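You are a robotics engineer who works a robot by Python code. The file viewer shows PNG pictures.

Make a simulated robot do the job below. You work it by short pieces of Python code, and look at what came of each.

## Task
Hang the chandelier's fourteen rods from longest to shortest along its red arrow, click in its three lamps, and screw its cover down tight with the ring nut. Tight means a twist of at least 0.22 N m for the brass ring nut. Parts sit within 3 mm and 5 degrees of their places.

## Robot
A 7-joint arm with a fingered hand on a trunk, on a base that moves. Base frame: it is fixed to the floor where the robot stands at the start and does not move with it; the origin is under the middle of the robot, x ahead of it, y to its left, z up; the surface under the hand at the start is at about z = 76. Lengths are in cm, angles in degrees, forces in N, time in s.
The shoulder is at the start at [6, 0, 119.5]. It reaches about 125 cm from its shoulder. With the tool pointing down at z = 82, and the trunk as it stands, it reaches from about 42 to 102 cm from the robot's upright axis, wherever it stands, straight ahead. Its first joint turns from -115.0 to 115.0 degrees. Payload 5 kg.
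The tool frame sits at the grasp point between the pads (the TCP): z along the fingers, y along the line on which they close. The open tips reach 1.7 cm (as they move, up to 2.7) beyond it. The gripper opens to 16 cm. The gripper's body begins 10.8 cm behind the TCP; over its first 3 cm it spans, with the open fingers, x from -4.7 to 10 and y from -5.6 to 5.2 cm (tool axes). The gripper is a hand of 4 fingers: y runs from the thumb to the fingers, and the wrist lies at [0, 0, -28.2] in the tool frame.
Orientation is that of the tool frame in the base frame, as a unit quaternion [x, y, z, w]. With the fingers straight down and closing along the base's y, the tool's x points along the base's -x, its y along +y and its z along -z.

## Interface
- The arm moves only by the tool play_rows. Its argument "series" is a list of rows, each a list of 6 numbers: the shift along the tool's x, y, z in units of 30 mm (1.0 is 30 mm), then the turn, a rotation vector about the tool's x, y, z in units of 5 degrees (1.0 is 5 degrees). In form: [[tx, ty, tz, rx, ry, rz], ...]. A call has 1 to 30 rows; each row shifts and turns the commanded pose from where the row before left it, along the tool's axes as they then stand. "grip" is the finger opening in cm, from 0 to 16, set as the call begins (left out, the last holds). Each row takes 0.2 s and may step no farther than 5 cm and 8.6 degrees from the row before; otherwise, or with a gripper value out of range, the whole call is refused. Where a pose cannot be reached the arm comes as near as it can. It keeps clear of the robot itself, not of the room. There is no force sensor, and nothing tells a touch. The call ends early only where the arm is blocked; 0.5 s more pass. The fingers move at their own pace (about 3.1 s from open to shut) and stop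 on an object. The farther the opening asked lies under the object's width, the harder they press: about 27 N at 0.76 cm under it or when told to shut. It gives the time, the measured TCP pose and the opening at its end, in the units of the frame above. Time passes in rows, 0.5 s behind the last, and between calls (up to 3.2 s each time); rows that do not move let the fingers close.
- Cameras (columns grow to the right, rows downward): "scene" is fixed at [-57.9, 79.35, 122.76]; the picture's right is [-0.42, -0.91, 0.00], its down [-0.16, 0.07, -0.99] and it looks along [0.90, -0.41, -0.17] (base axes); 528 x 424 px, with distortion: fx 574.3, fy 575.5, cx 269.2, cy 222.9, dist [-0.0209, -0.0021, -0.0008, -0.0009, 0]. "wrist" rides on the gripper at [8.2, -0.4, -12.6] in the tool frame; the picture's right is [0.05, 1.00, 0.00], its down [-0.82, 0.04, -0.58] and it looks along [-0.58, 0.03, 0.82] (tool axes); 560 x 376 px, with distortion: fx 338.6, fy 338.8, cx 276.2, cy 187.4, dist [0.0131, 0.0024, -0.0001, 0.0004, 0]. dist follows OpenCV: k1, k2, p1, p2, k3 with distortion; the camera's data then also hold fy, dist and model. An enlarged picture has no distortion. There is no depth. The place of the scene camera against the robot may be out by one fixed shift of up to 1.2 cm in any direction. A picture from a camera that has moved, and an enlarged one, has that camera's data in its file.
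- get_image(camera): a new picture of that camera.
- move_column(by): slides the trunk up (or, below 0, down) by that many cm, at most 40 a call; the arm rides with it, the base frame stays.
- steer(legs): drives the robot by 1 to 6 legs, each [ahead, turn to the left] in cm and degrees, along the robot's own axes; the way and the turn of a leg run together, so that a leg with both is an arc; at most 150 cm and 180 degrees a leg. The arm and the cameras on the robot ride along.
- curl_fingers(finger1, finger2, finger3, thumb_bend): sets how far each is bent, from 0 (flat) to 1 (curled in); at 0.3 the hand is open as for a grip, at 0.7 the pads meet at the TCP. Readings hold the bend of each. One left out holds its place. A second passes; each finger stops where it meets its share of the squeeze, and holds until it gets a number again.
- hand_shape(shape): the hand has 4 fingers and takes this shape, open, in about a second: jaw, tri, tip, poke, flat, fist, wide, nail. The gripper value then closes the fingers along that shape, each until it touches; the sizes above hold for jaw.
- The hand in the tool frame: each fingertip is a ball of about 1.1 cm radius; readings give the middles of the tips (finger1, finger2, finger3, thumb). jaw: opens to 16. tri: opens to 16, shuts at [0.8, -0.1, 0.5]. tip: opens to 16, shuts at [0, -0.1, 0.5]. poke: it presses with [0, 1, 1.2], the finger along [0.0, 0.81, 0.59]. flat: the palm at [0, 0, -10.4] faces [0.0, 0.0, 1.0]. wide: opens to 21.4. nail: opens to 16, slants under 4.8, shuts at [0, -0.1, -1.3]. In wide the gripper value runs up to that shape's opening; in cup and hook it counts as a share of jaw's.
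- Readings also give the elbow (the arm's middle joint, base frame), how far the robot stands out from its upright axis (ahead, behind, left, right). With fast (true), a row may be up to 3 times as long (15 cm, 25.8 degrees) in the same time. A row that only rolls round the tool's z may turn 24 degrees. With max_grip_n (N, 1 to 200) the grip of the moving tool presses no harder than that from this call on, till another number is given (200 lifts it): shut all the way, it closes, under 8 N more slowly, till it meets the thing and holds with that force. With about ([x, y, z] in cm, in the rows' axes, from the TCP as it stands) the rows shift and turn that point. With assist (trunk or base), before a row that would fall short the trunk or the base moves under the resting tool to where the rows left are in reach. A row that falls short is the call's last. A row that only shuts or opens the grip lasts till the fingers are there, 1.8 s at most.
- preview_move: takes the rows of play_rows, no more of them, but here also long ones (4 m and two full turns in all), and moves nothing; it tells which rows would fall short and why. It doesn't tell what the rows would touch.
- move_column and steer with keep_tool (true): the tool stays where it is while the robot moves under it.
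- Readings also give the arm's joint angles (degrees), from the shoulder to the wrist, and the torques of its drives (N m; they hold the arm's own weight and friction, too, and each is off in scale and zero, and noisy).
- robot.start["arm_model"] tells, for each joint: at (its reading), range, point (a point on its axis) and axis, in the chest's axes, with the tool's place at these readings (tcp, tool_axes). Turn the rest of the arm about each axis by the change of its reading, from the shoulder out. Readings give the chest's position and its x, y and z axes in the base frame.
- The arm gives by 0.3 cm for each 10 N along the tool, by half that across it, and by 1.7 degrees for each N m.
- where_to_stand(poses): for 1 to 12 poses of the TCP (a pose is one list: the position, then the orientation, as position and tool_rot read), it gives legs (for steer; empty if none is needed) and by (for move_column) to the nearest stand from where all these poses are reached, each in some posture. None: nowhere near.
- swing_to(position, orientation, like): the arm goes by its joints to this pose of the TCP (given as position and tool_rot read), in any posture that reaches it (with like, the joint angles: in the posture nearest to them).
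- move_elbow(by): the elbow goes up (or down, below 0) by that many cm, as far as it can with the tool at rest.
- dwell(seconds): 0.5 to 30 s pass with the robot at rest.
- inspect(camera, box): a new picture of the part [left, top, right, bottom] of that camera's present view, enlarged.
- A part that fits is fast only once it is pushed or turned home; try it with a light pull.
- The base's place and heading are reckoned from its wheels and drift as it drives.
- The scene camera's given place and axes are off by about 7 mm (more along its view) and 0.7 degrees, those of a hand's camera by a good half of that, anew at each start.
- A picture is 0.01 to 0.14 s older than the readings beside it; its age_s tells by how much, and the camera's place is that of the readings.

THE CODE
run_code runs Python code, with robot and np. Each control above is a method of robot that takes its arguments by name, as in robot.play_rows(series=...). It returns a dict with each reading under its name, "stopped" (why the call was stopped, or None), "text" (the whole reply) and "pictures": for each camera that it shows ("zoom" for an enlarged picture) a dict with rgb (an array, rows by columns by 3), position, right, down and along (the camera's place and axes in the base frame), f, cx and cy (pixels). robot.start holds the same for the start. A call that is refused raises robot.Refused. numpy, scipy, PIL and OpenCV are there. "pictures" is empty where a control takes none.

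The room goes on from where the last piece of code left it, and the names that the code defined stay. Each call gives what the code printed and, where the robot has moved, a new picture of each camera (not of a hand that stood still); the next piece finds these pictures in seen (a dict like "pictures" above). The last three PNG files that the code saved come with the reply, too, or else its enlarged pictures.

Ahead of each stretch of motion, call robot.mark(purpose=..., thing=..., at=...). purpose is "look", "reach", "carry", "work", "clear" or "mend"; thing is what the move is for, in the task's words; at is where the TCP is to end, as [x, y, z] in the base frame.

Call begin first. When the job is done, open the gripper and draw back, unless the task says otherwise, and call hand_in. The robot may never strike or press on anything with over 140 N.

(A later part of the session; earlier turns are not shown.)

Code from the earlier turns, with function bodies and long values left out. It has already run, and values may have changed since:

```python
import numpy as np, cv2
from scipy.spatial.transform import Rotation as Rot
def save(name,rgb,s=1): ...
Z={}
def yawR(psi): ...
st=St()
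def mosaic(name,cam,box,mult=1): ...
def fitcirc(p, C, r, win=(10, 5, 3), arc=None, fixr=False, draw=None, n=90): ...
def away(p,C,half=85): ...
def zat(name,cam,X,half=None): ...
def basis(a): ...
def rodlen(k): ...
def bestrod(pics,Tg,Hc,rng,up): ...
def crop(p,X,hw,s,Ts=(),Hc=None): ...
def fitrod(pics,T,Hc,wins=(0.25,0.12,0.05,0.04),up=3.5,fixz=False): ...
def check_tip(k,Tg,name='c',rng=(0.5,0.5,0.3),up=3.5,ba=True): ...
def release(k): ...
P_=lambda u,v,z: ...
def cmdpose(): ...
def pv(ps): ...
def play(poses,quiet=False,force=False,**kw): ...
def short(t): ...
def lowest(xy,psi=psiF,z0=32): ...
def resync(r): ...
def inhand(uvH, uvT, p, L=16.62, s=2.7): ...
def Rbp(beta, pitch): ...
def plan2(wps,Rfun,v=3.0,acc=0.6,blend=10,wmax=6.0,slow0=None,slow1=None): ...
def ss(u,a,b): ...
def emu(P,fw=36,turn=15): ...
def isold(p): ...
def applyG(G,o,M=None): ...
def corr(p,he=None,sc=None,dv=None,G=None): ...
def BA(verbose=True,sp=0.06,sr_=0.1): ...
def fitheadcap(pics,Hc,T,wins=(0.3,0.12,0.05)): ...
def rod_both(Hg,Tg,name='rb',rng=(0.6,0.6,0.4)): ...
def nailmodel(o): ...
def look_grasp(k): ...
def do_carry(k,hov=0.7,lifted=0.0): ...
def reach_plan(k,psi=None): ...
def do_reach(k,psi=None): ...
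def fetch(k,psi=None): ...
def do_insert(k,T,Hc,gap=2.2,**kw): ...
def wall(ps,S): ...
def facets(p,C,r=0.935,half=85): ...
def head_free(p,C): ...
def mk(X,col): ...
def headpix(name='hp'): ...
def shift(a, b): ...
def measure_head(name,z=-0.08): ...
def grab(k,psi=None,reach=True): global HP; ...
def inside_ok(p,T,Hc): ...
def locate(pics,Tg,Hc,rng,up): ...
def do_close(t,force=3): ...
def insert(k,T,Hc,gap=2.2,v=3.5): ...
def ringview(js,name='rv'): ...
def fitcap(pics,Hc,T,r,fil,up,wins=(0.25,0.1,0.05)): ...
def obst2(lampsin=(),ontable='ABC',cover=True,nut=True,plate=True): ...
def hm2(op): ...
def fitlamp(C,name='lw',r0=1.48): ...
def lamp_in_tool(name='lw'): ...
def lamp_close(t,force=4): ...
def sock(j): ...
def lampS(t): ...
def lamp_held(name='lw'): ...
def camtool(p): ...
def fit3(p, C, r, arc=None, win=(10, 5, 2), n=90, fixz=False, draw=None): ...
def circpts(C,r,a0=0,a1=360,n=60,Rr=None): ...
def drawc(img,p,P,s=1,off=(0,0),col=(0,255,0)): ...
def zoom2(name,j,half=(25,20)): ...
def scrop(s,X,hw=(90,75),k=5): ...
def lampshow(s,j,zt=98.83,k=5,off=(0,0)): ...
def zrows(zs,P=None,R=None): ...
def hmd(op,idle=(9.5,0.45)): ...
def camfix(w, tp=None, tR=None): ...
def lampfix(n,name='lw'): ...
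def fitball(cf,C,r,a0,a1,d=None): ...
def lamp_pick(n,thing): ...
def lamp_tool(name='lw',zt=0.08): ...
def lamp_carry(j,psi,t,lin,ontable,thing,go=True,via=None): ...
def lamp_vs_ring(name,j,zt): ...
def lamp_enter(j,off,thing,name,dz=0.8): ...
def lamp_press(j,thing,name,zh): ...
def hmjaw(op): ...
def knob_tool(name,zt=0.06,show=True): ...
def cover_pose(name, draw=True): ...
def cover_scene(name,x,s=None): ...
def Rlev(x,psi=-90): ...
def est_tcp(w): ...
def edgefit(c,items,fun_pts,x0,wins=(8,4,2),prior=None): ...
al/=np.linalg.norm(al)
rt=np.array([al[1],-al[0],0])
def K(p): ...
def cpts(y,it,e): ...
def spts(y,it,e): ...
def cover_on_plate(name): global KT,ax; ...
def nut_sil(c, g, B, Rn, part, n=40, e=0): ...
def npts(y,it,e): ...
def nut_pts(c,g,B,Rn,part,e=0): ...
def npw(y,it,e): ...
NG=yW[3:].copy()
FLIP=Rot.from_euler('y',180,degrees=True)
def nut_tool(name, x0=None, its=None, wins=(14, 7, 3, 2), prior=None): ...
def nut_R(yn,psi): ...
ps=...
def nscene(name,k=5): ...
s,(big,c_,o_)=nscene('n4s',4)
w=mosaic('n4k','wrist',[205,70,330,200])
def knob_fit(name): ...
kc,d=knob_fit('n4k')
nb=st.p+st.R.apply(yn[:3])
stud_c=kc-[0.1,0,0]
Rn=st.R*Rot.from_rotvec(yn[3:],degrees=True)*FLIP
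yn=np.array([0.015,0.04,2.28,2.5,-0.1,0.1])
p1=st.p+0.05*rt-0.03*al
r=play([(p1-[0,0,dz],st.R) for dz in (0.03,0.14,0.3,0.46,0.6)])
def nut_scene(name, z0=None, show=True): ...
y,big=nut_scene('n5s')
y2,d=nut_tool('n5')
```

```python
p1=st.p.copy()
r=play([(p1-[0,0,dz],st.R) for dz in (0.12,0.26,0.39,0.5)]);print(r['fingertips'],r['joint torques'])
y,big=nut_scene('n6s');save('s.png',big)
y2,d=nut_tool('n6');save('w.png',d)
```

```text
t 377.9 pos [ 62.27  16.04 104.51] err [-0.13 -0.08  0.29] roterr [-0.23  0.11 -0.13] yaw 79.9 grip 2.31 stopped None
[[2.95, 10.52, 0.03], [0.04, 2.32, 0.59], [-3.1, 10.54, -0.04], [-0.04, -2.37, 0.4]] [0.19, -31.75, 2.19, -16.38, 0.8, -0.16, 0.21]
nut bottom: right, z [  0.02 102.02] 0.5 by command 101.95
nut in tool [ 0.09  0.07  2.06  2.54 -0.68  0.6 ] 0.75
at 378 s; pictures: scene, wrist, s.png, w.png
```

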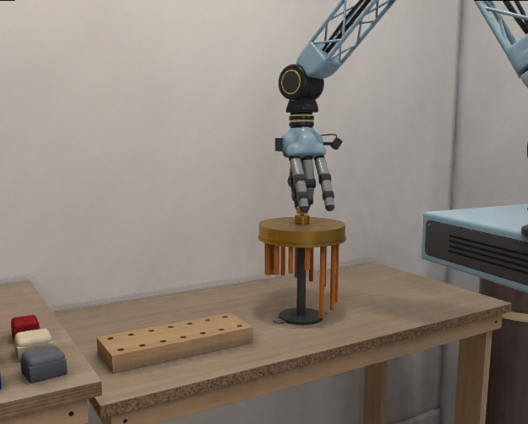

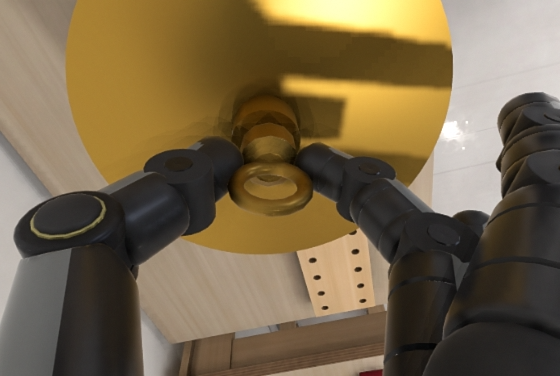

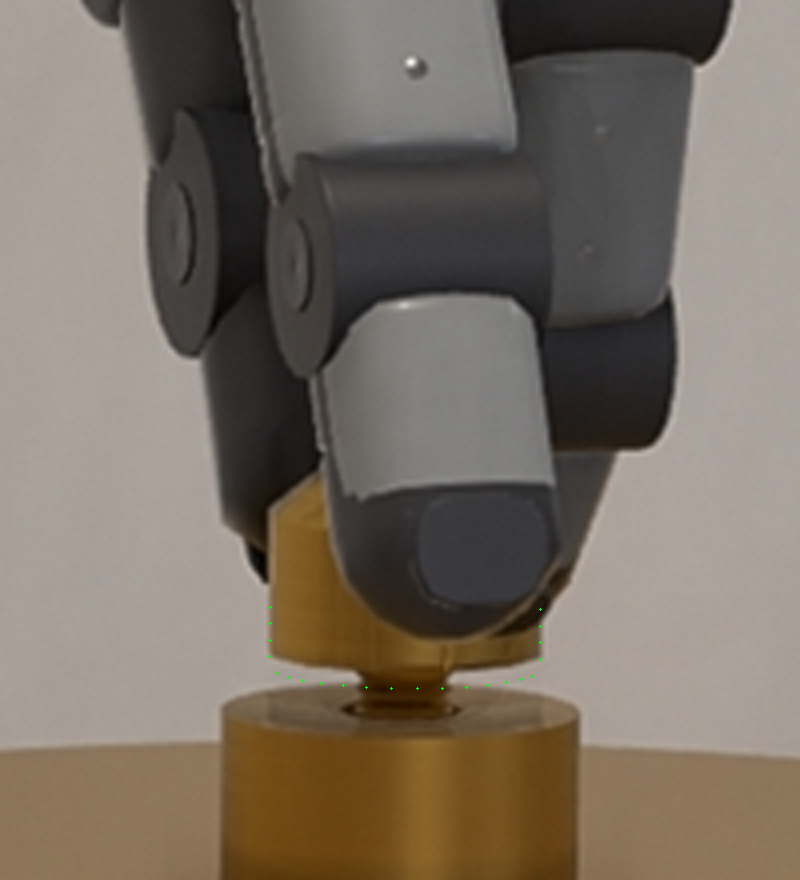

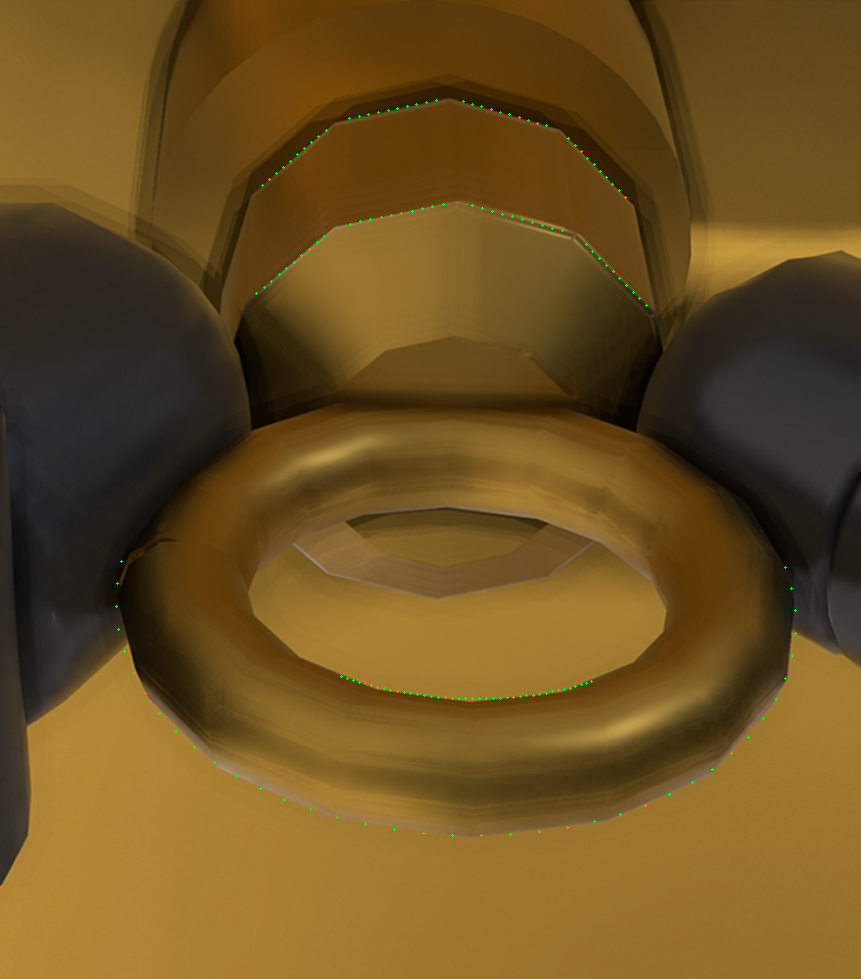

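```python
def nut_edges(name,zg):
    # side offset and height of the nut's lower edge, from its outline against the wall (scene view)
    s,(big,c_,o_)=nscene(name,4)
    def pp(y,it,e):
        C=np.array([62.3,16.1,y[1]])+y[0]*rt
        if it==0: th=np.radians(np.linspace(200,340,40))+e;return C+1.35*(np.outer(np.cos(th),rt)+np.outer(np.sin(th),al))
        return C+it*1.35*rt+np.outer(np.linspace(0.1,0.6,10)+e,[0,0,1])
    best=max((edgefit(c_,[0,1,-1],pp,[0,z],wins=(1.5,1.5,1.5)) for z in zg),key=lambda v:v[1]);print('nut bottom: right, z',best[0].round(3),round(best[1],2))
    for it in (0,1,-1): drawc(big,c_,pp(best[0],it,0)[::3],4,o_)
    return best[0],big
y,big0=nut_edges('n6s',[102.1,102.15,102.2,102.25])
AX=st.p+st.R.apply(yn[:3]);print(AX)
def turn_rows(deg,dz=0.0,step=8.4,A=None,ramp=True):
    A=AX if A is None else A;n=int(np.ceil(abs(deg)/step))+(1 if ramp else 0)
    w=np.ones(n)
    if ramp: w[0]=w[-1]=0.5
    u=np.cumsum(w)/w.sum();out=[]
    for t_ in u:
        Q=Rot.from_euler('z',-deg*t_,degrees=True);p=st.p-A;out.append((A+Q.apply(p)-[0,0,dz*t_],Q*st.R))
    return out
robot.mark(purpose='work',thing='ring nut',at=[62.3,16.1,103.85])
r=play(turn_rows(120,0.03),grip=0,max_grip_n=12);print(r['fingertips'],r['joint torques'],r['joint angles'])
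y,big=nut_edges('n7s',np.arange(101.9,102.3,0.05));save('s.png',np.hstack([big0,big]))
y2,d=nut_tool('n7');save('w.png',d)
```

```text
nut bottom: right, z [  0.01 102.18] 0.83
[ 62.26  16.13 101.95]
t 381.4 pos [ 62.2   16.04 104.41] err [0.02 0.03 0.22] roterr [0.25 0.16 0.13] yaw -39.8 grip 2.28 stopped None
[[3.03, 9.46, 0.47], [-0.08, 2.23, 0.57], [-2.95, 9.48, 0.51], [-0.03, -2.2, 0.45]] [-1.45, -31.23, -1.97, -16.36, 0.48, 0.01, 0.24] [-29.1, 26.1, -12.9, 110.6, 10.9, 42.3, -40.5]
nut bottom: right, z [  0.01 102.14] 1.0
nut in tool [ 0.07  0.02  2.11  2.6  -0.3  -3.35] 0.73
at 381 s; pictures: scene, wrist, s.png, w.png
```

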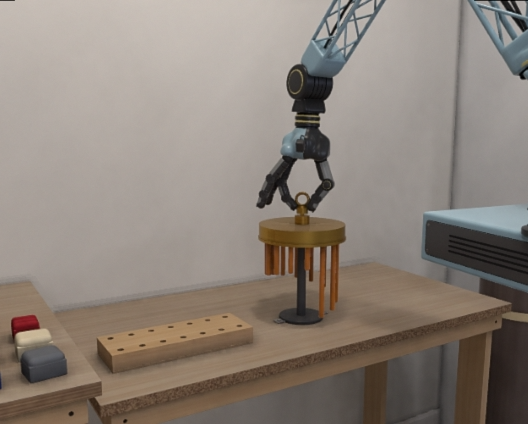

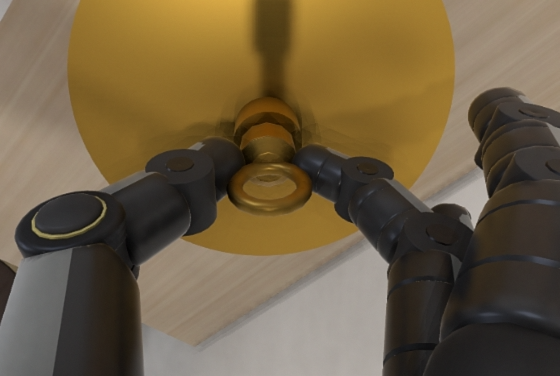

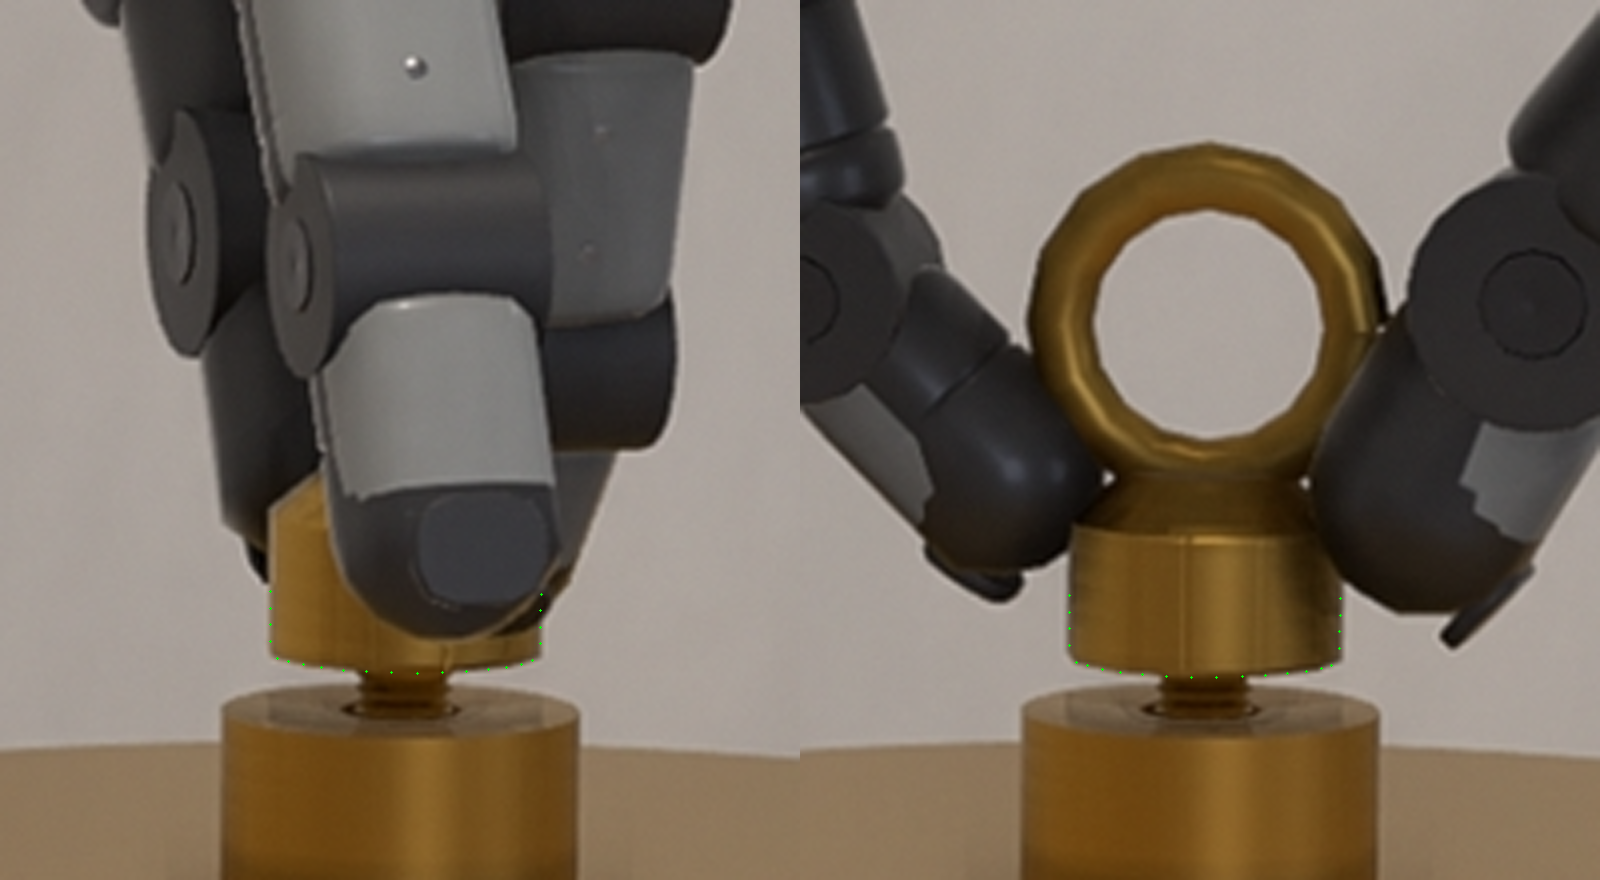

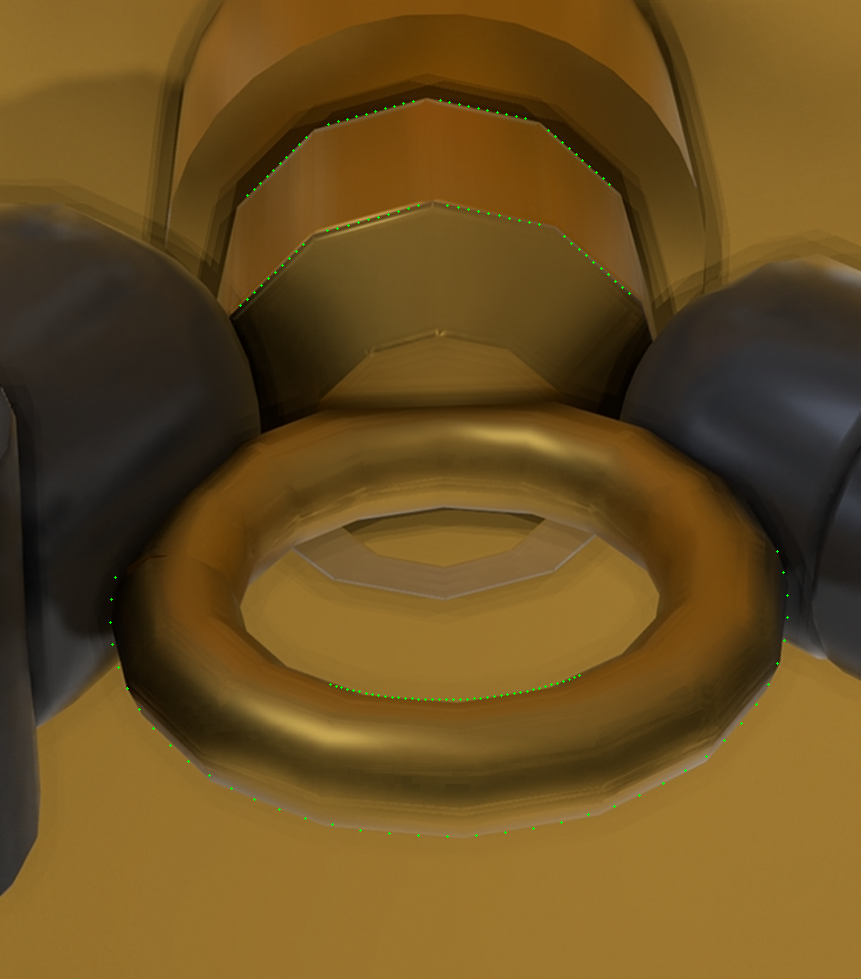

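```python
AXc=np.array([62.28,16.12])
def roll_rows(p,psi0,deg,step=20.0):
    # pure rolls, eased at both ends; deg>0 is clockwise from above
    n=int(np.ceil(abs(deg)/step))+1;w=np.ones(n);w[0]=w[-1]=0.5
    return [(p.copy(),yawR(psi0-deg*u)) for u in np.cumsum(w)/w.sum()]
pA=np.r_[AXc,104.33];R2=yawR(-40-12);rv=(R2*st.R.inv()).as_rotvec()
ps=[((st.p+pA)/2,Rot.from_rotvec(rv/2)*st.R),(pA,R2)]+roll_rows(pA,-52,213)
print(pv(ps)[:300])
r=play(ps);print(r['fingertips'],r['joint torques'],r['joint angles'],r["joints allow a turn about the tool's z of"])
y,big=nut_edges('n8s',np.arange(101.8,102.2,0.05));save('s.png',big)
y2,d=nut_tool('n8',[0.07,0.0,2.15,0,0,-5]);save('w.png',d)
```

```text
every row is in reach
t 384.6 pos [ 62.28  16.08 104.25] err [ 0.   -0.04 -0.08] roterr [0.16 0.01 0.27] yaw 95.3 grip 2.28 stopped None
[[3.03, 9.46, 0.47], [-0.02, 2.09, 0.5], [-2.95, 9.48, 0.51], [0.05, -2.35, 0.39]] [-0.72, -33.12, -12.66, -17.01, 1.31, 0.19, 0.43] [-66.4, 45.8, -66.0, 108.9, 49.4, 60.0, 153.4] [30.0, -360.0]
nut bottom: right, z [  0.   102.05] 0.93
nut in tool [ 0.14  0.05  2.13  0.    0.04 -6.14] 0.64
at 385 s; pictures: scene, wrist, s.png, w.png
```

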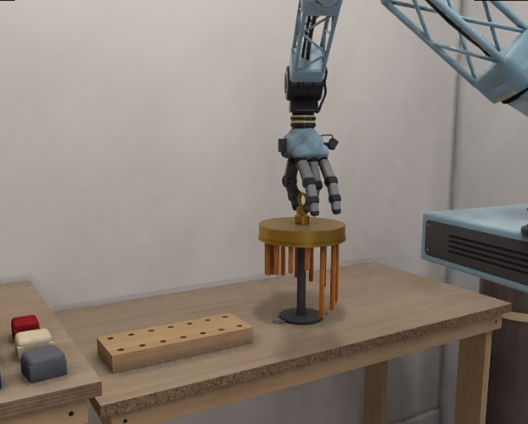

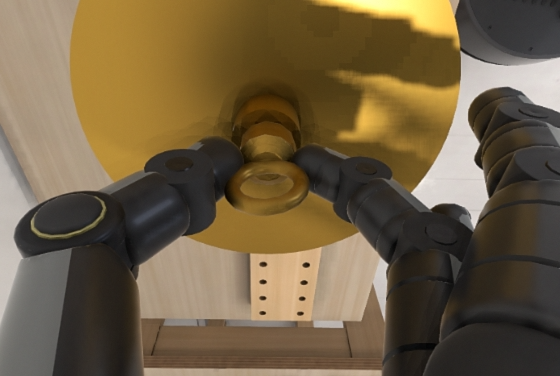

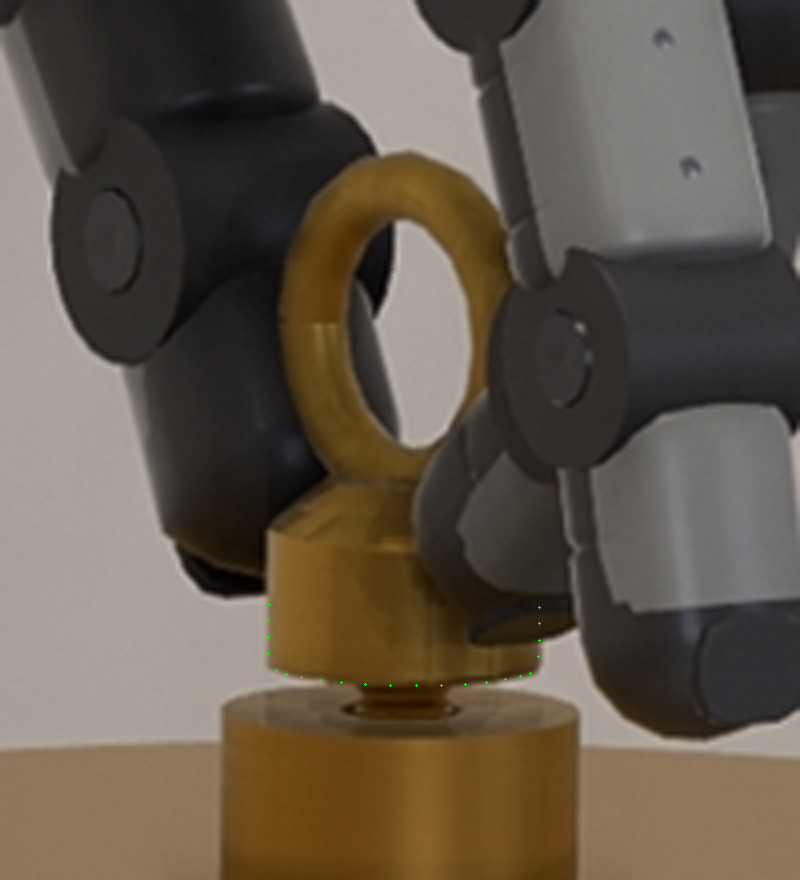

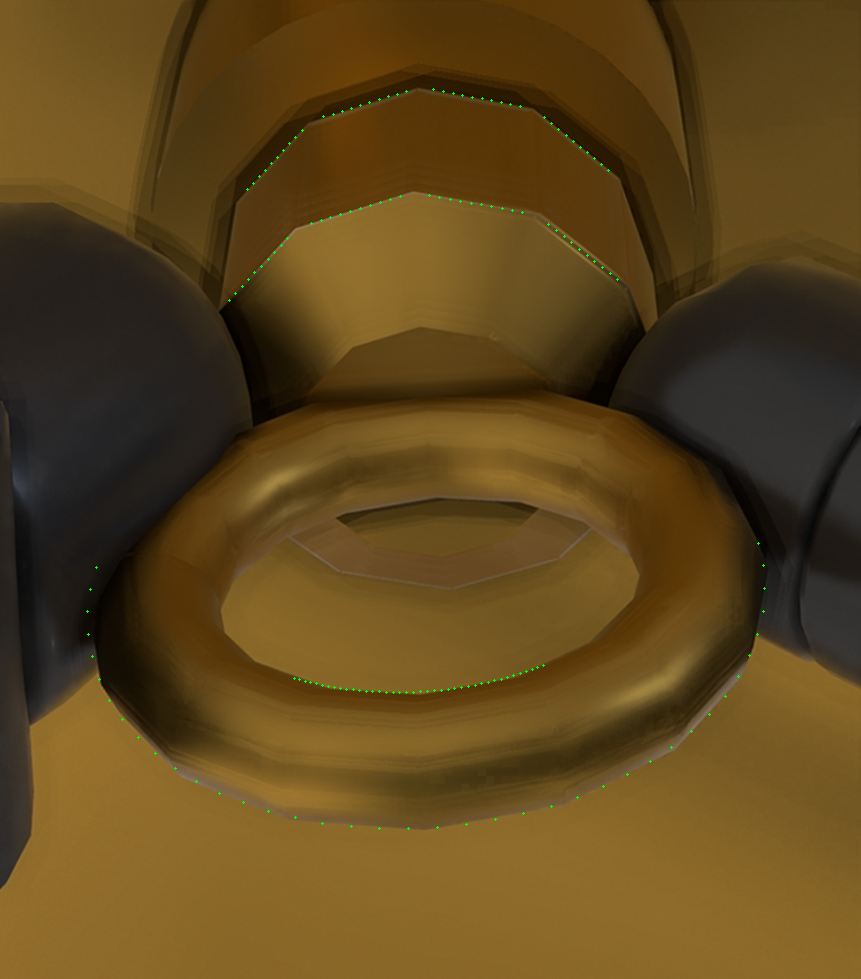

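```python
PSI=-265.0
def wind_back(psi_to,z):
    global PSI
    pA=np.r_[AXc,z];ps=[(st.p.copy(),st.R),(pA,yawR(PSI+8))]+roll_rows(pA,PSI+8,PSI+8-psi_to,step=23.5)
    r=play(ps,grip=5.0,quiet=True);PSI=psi_to;print('back: t',r['time_s'],r['joint angles'],r['position'],r['joint torques'][6]);return r
def stroke(deg,force=12,step=20,wait=2):
    global PSI
    ps=[(st.p.copy(),st.R)]*wait+roll_rows(st.p,PSI,deg,step)
    r=play(ps,grip=0,max_grip_n=force);PSI-=deg;print(r['fingertips'][1],r['fingertips'][3],r['joint torques'],r['joint angles']);return r
r=wind_back(100.0,104.22)
y2,d0=nut_tool('n9',[0.1,0.05,2.1,0,0,0]);print(y2)
if abs(y2[5])<5:
    r=stroke(365)
    y,big=nut_edges('n10s',np.arange(101.7,102.1,0.05));save('s.png',big)
    y2,d=nut_tool('n10',[0.1,0.05,2.2,0,0,-5]);save('w.png',np.hstack([d0,d]))
else: save('w.png',d0)
```

```text
back: t 390.2 [-4.1, 27.8, 19.3, 109.0, -12.6, 45.1, -160.1] [62.27, 16.13, 104.21] 0.36
nut in tool [ 0.17  0.04  2.08 -0.09 -0.21 -1.39] 0.59
[ 0.17  0.04  2.08 -0.09 -0.21 -1.39]
t 396.6 pos [ 62.33  16.13 104.11] err [ 0.05  0.01 -0.11] roterr [0.15 0.17 0.27] yaw 95.3 grip 2.37 stopped None
[0.07, 2.09, 0.49] [0.02, -2.27, 0.49] [0.21, -34.66, -11.96, -16.01, 0.31, 0.21, 0.09] [-66.2, 45.9, -65.8, 108.9, 49.5, 60.1, 153.4]
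nut bottom: right, z [  0.01 101.9 ] 0.89
nut in tool [ 0.15  0.05  2.12  0.09  0.17 -7.48] 0.68
at 397 s; pictures: scene, wrist, s.png, w.png
```

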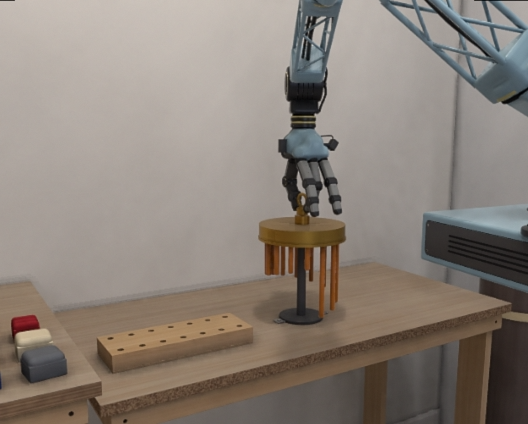

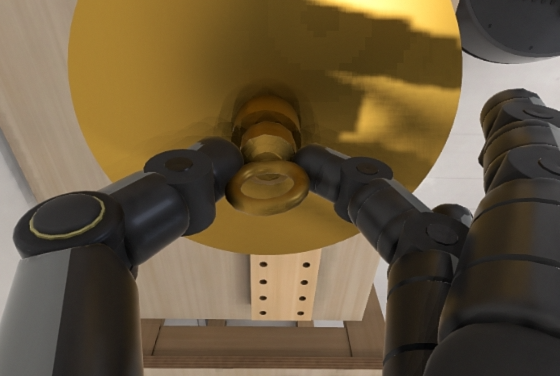

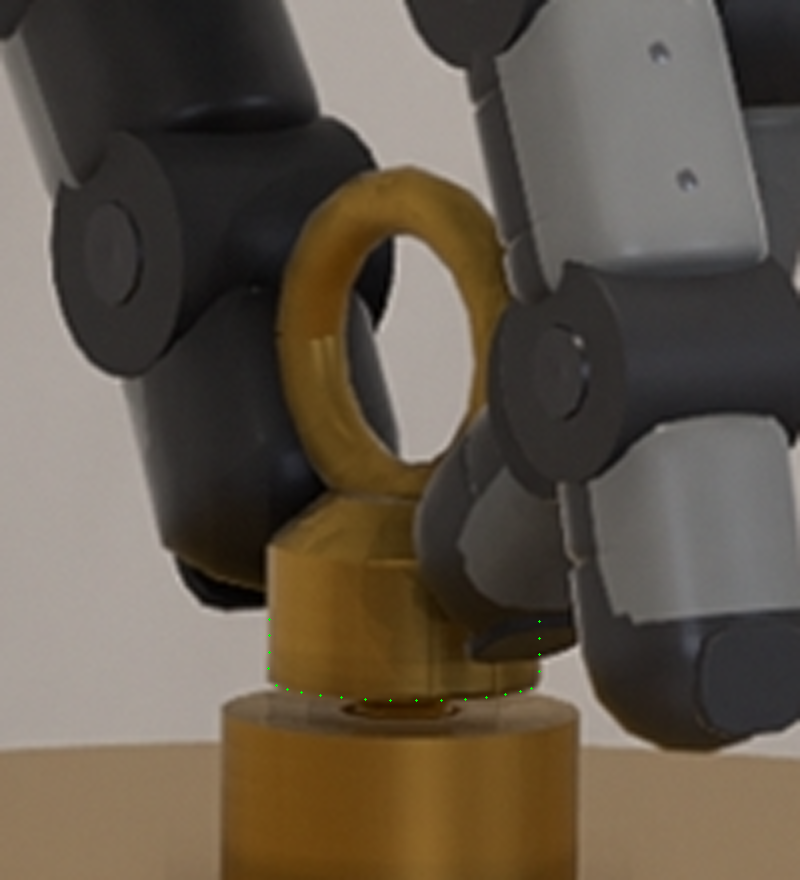

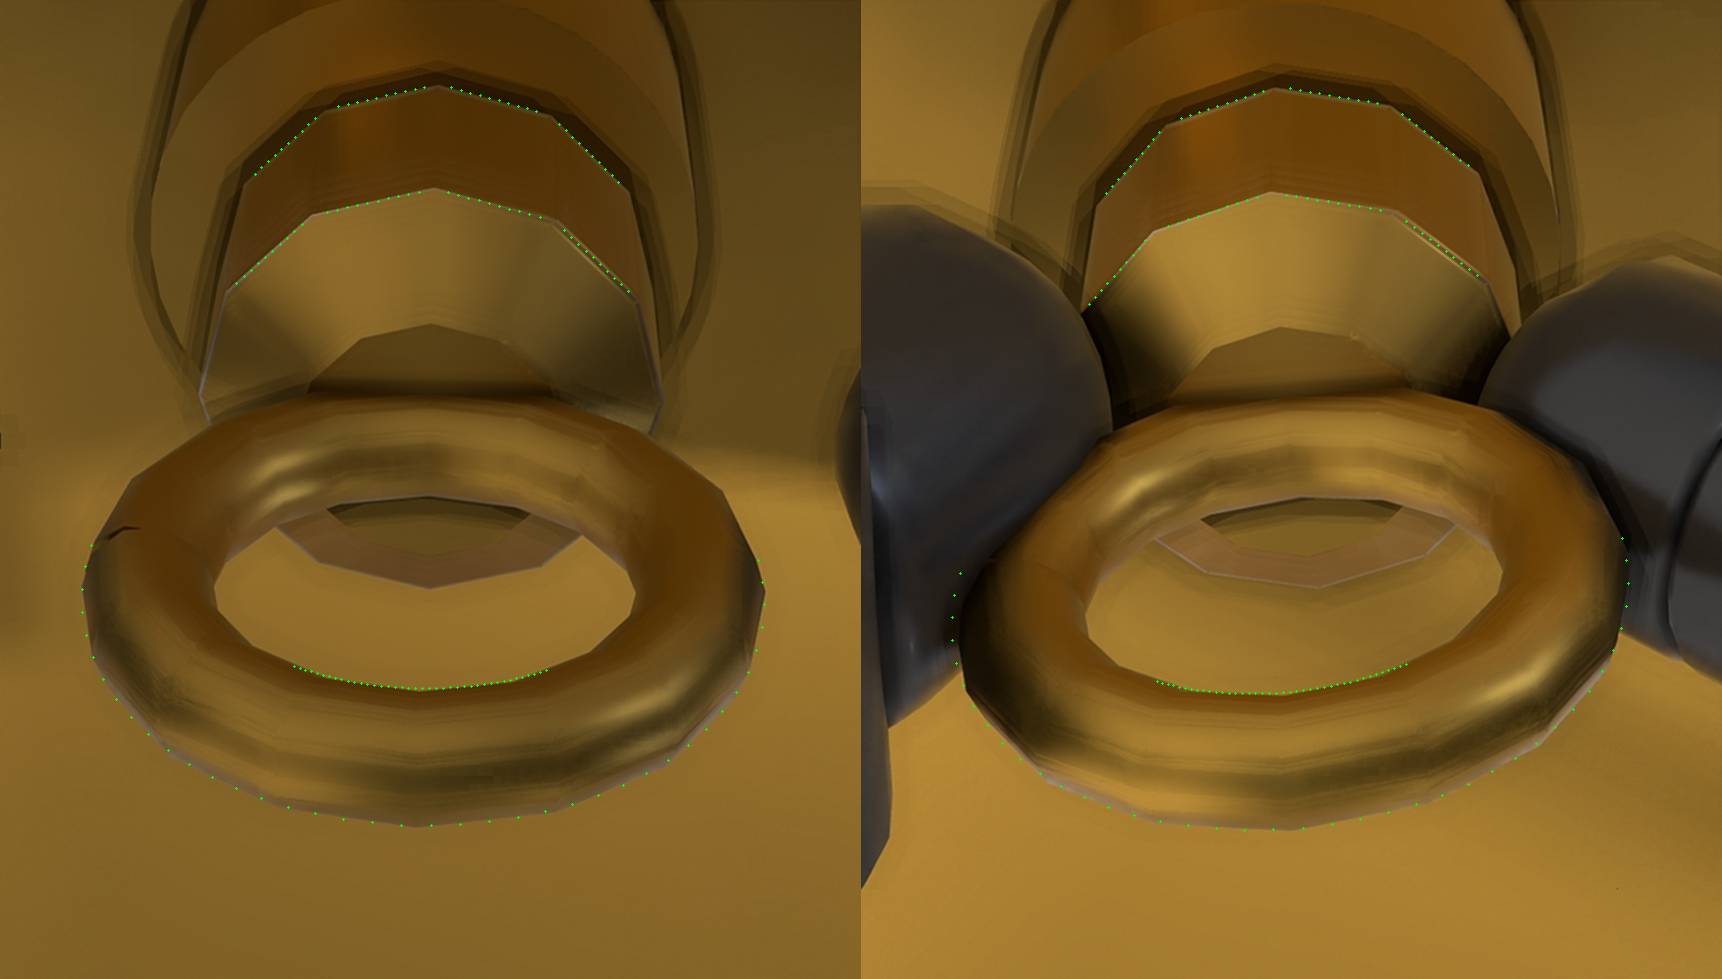

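```python
r=wind_back(102.0,104.08)
y2,d0=nut_tool('n11',[0.15,0.05,2.1,0,0,0]);print(y2)
if abs(y2[5])<5:
    r=stroke(367)
    y,big=nut_edges('n12s',np.arange(101.6,101.95,0.05));save('s.png',big)
    y2,d=nut_tool('n12',[0.1,0.05,2.2,0,0,-6]);save('w.png',np.hstack([d0,d]))
else: save('w.png',d0)
```

```text
back: t 402.2 [-3.9, 28.0, 19.6, 109.0, -13.1, 45.1, -161.8] [62.26, 16.07, 104.04] 0.19
nut in tool [ 0.1   0.06  2.01 -0.02 -0.39 -0.48] 0.59
[ 0.11  0.06  2.01 -0.02 -0.39 -0.48]
t 408.5 pos [ 62.27  16.07 103.99] err [-0.01 -0.05 -0.09] roterr [-0.09  0.24 -0.22] yaw 94.8 grip 2.4 stopped None
[0.0, 2.13, 0.48] [-0.02, -2.33, 0.32] [-1.08, -34.94, -12.14, -16.53, 1.36, 0.13, 0.32] [-66.1, 46.0, -65.7, 108.6, 49.0, 60.1, 154.2]
nut bottom: right, z [  0.01 101.82] 0.91
nut in tool [  0.11   0.06   2.13   0.29  -0.18 -10.12] 0.61
at 408 s; pictures: scene, wrist, s.png, w.png
```

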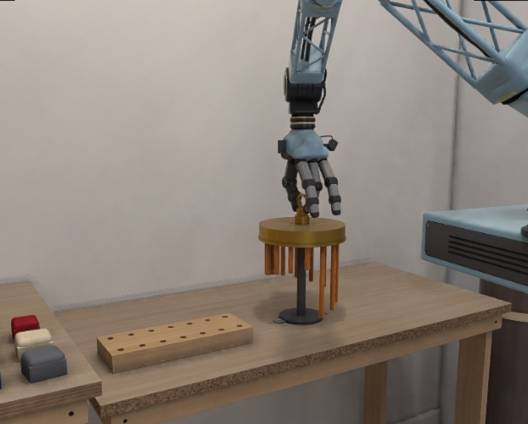

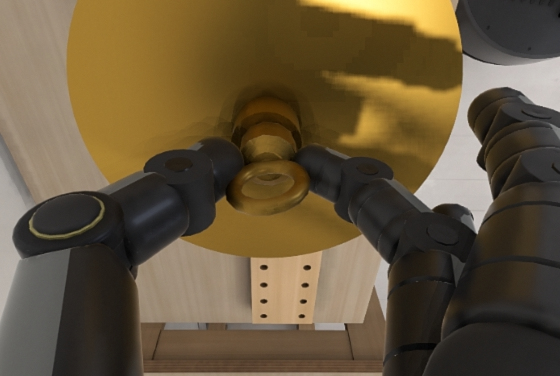

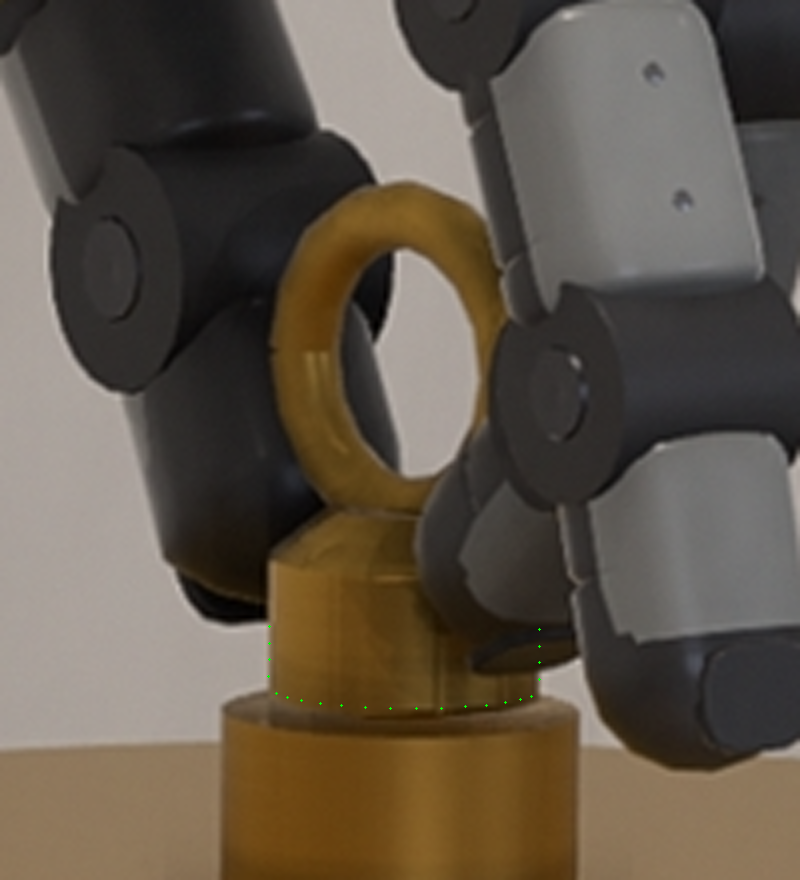

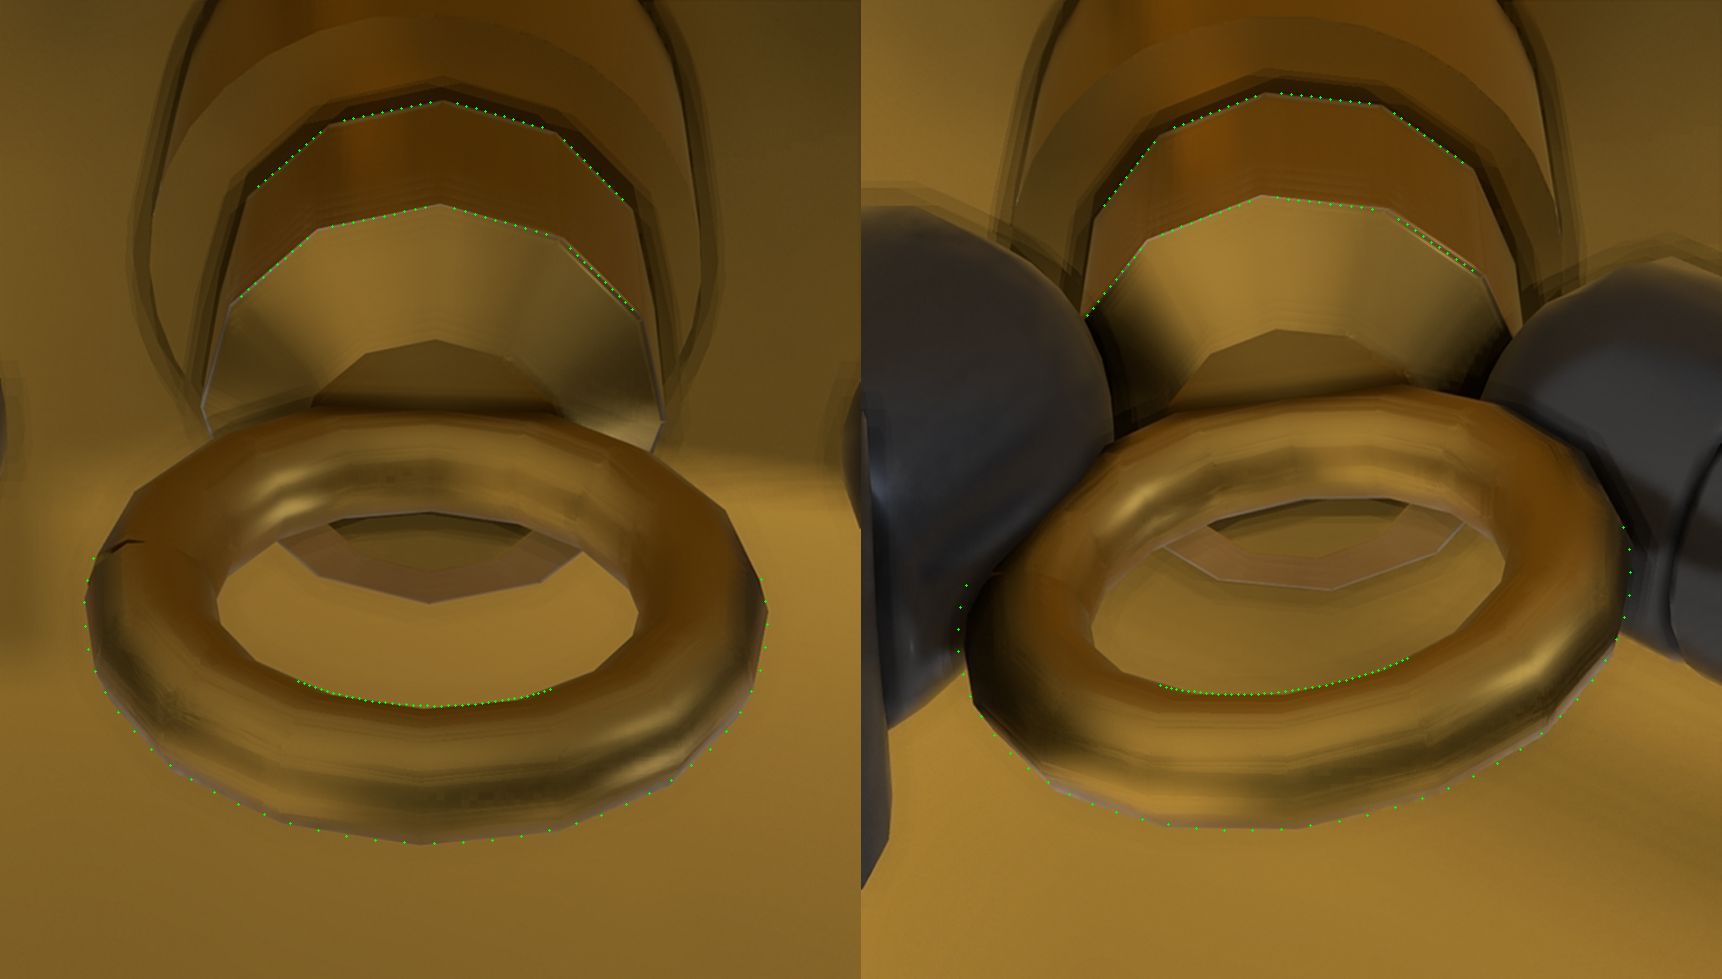

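```python
print([k for k in robot.get_image(camera='scene') if k!='pictures'])
def ring_scene(name,psi,z0):
    # the nut's height and heading from its ring's outline (scene view)
    s,(big,c_,o_)=nscene(name,4)
    f=lambda y,it,e: nut_pts(c_,NG,np.array([62.3,16.1,y[0]])+y[2]*rt,Rot.from_euler('z',y[1],degrees=True),it,e)
    its=[('out',20,160),('in',30,150)]
    y,fr=edgefit(c_,its,f,[z0,psi,0],wins=(3,2,1.5));print('ring: bottom z, heading, right',y.round(3),round(fr,2))
    for it in its: drawc(big,c_,f(y,it,0)[::2],4,o_)
    return y,big
print(ring_scene('n12s',105,101.75)[0])
r=wind_back(104.0,103.93)
y2,d0=nut_tool('n13',[0.12,0.05,2.05,0,0,0]);print(y2)
if abs(y2[5])<5:
    r=stroke(369,force=20)
    y2,d=nut_tool('n14',[0.1,0.05,2.15,0,0,-10],wins=(25,14,7,3,2));save('w.png',np.hstack([d0,d]))
    y,big=ring_scene('n14s',95-y2[5],101.6);save('s.png',big)
else: save('w.png',d0)
```

```text
['stopped', 'text', 'taken']
ring: bottom z, heading, right [101.75 106.56   0.01] 0.88
[101.75 106.56   0.01]
back: t 414.1 [-3.7, 28.1, 19.9, 109.0, -13.3, 45.1, -163.3] [62.21, 15.97, 103.98] 0.32
nut in tool [ 0.05  0.05  2.07  0.06 -0.38 -1.29] 0.57
[ 0.05  0.05  2.07  0.06 -0.38 -1.29]
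t 420.9 pos [ 62.23  16.04 103.94] err [-0.05 -0.08  0.01] roterr [0.06 0.41 0.19] yaw 95.2 grip 2.13 stopped None
[0.01, 2.02, 0.46] [0.06, -2.22, 0.38] [0.52, -34.75, -14.24, -14.63, 0.09, 0.58, 0.07] [-65.9, 45.8, -65.1, 108.8, 48.9, 59.6, 154.0]
nut in tool [ 0.12  0.05  2.14  0.26 -0.17 -7.52] 0.63
ring: bottom z, heading, right [101.6  102.81   0.01] 0.94
at 421 s; pictures: scene, wrist, w.png, s.png
```

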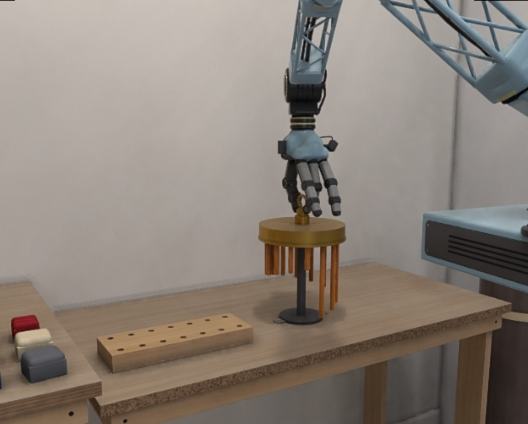

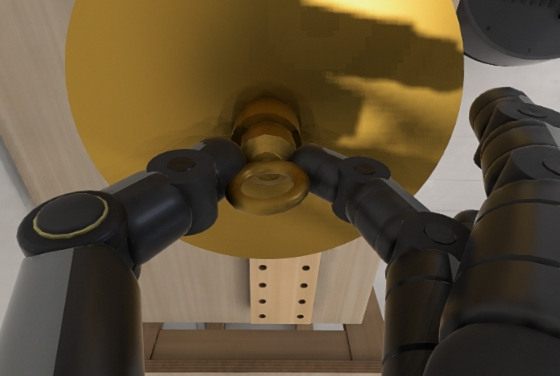

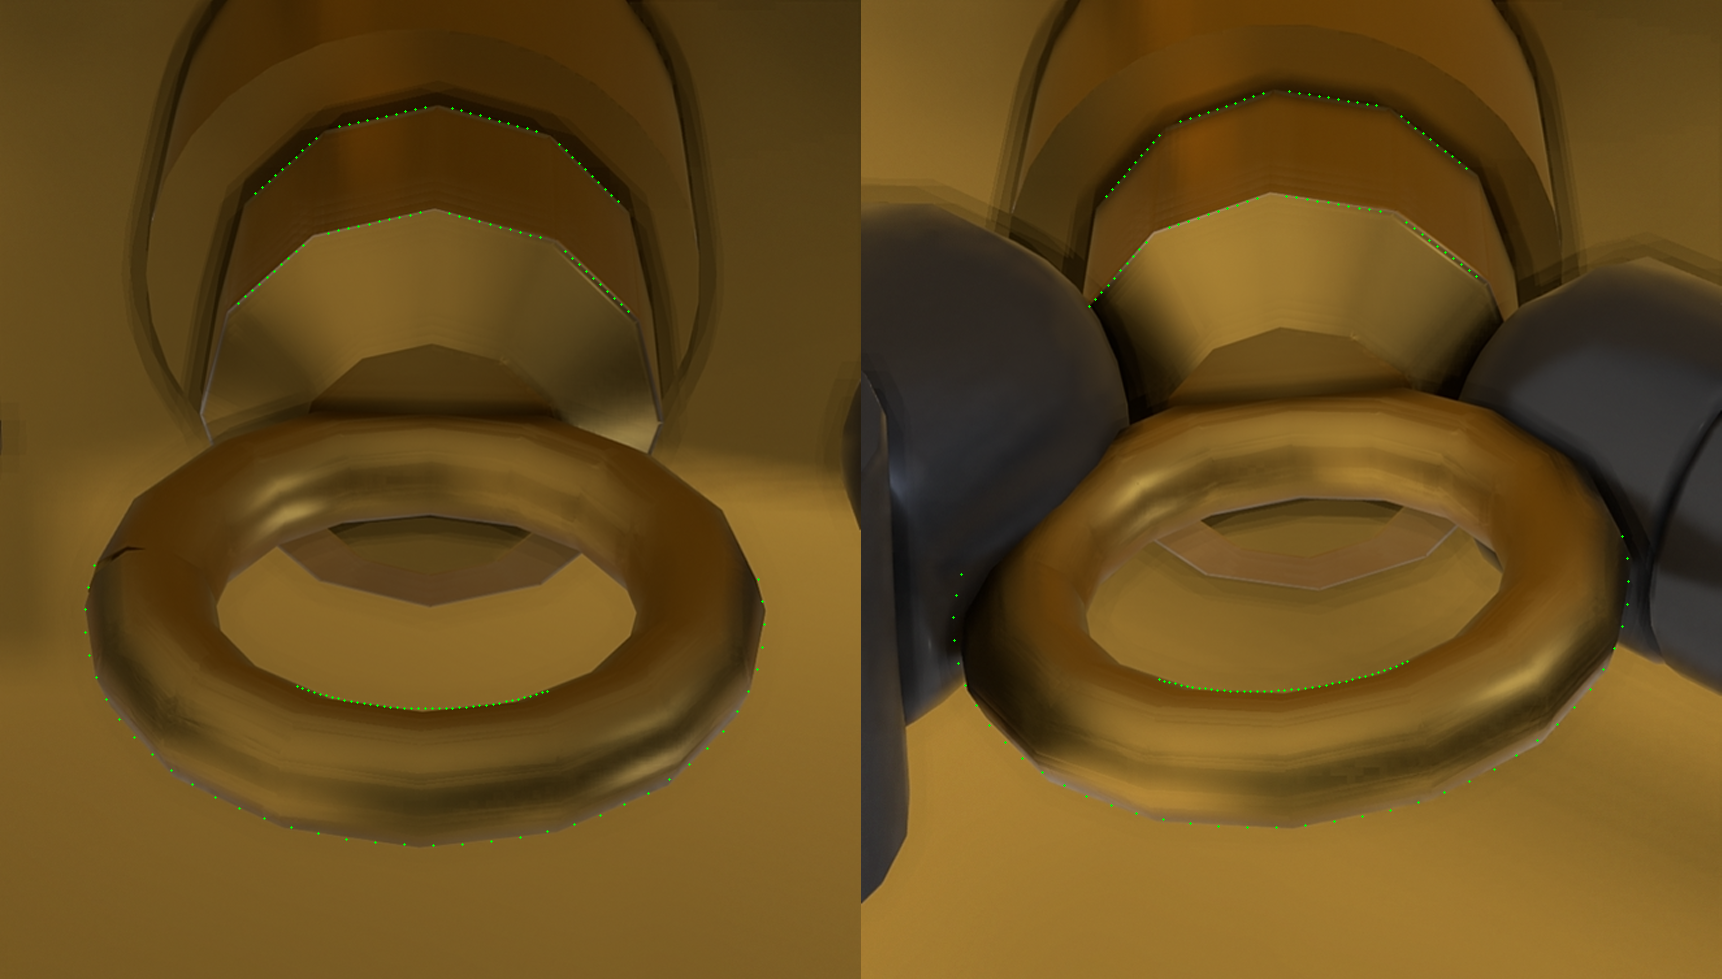

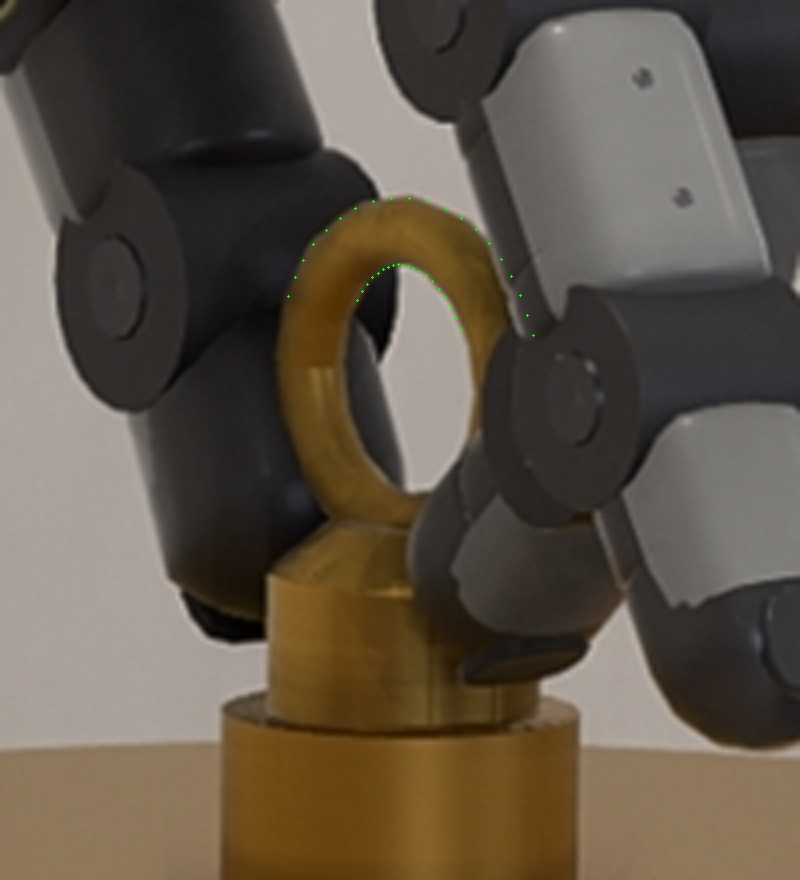

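```python
r=wind_back(-77.5,103.87)
y2,d0=nut_tool('n15',[0.1,0.05,2.1,0,0,0]);print(y2);NUT0=PSI-y2[5]
ZL=mosaic('nL0','wrist',[0,0,560,376],mult=3)
if abs(y2[5])<5:
    r=stroke(60,force=27,step=12,wait=4)
    y2,d=nut_tool('n16',[0.1,0.05,2.15,0,0,-10],wins=(25,14,7,3,2));save('w.png',np.hstack([d0,d]));print('nut turned',NUT0-(PSI-y2[5]))
    y,big=ring_scene('n16s',PSI-y2[5],101.58);save('s.png',big)
else: save('w.png',d0)
```

```text
back: t 425.4 [-37.6, 28.7, -22.8, 109.0, 15.3, 45.4, -6.0] [62.32, 16.1, 103.84] 0.17
nut in tool [ 0.05  0.05  2.1  -0.08 -0.21 -0.81] 0.57
[ 0.05  0.05  2.09 -0.08 -0.21 -0.81]
t 429.5 pos [ 62.27  16.04 103.93] err [-0.01 -0.08  0.06] roterr [-0.34 -0.38  0.21] yaw -137.3 grip 2.21 stopped None
[-0.01, 1.91, 0.44] [0.06, -2.3, 0.4] [0.03, -32.76, -5.84, -18.17, 1.03, 0.06, 0.45] [-48.8, 31.8, -37.5, 109.3, 25.4, 47.1, 45.2]
nut in tool [ 0.07 -0.03  2.13  0.55 -0.23 -5.79] 0.62
nut turned 55.01577338916175
ring: bottom z, heading, right [ 101.58 -135.54   -0.06] 0.62
at 430 s; pictures: scene, wrist, w.png, s.png
```

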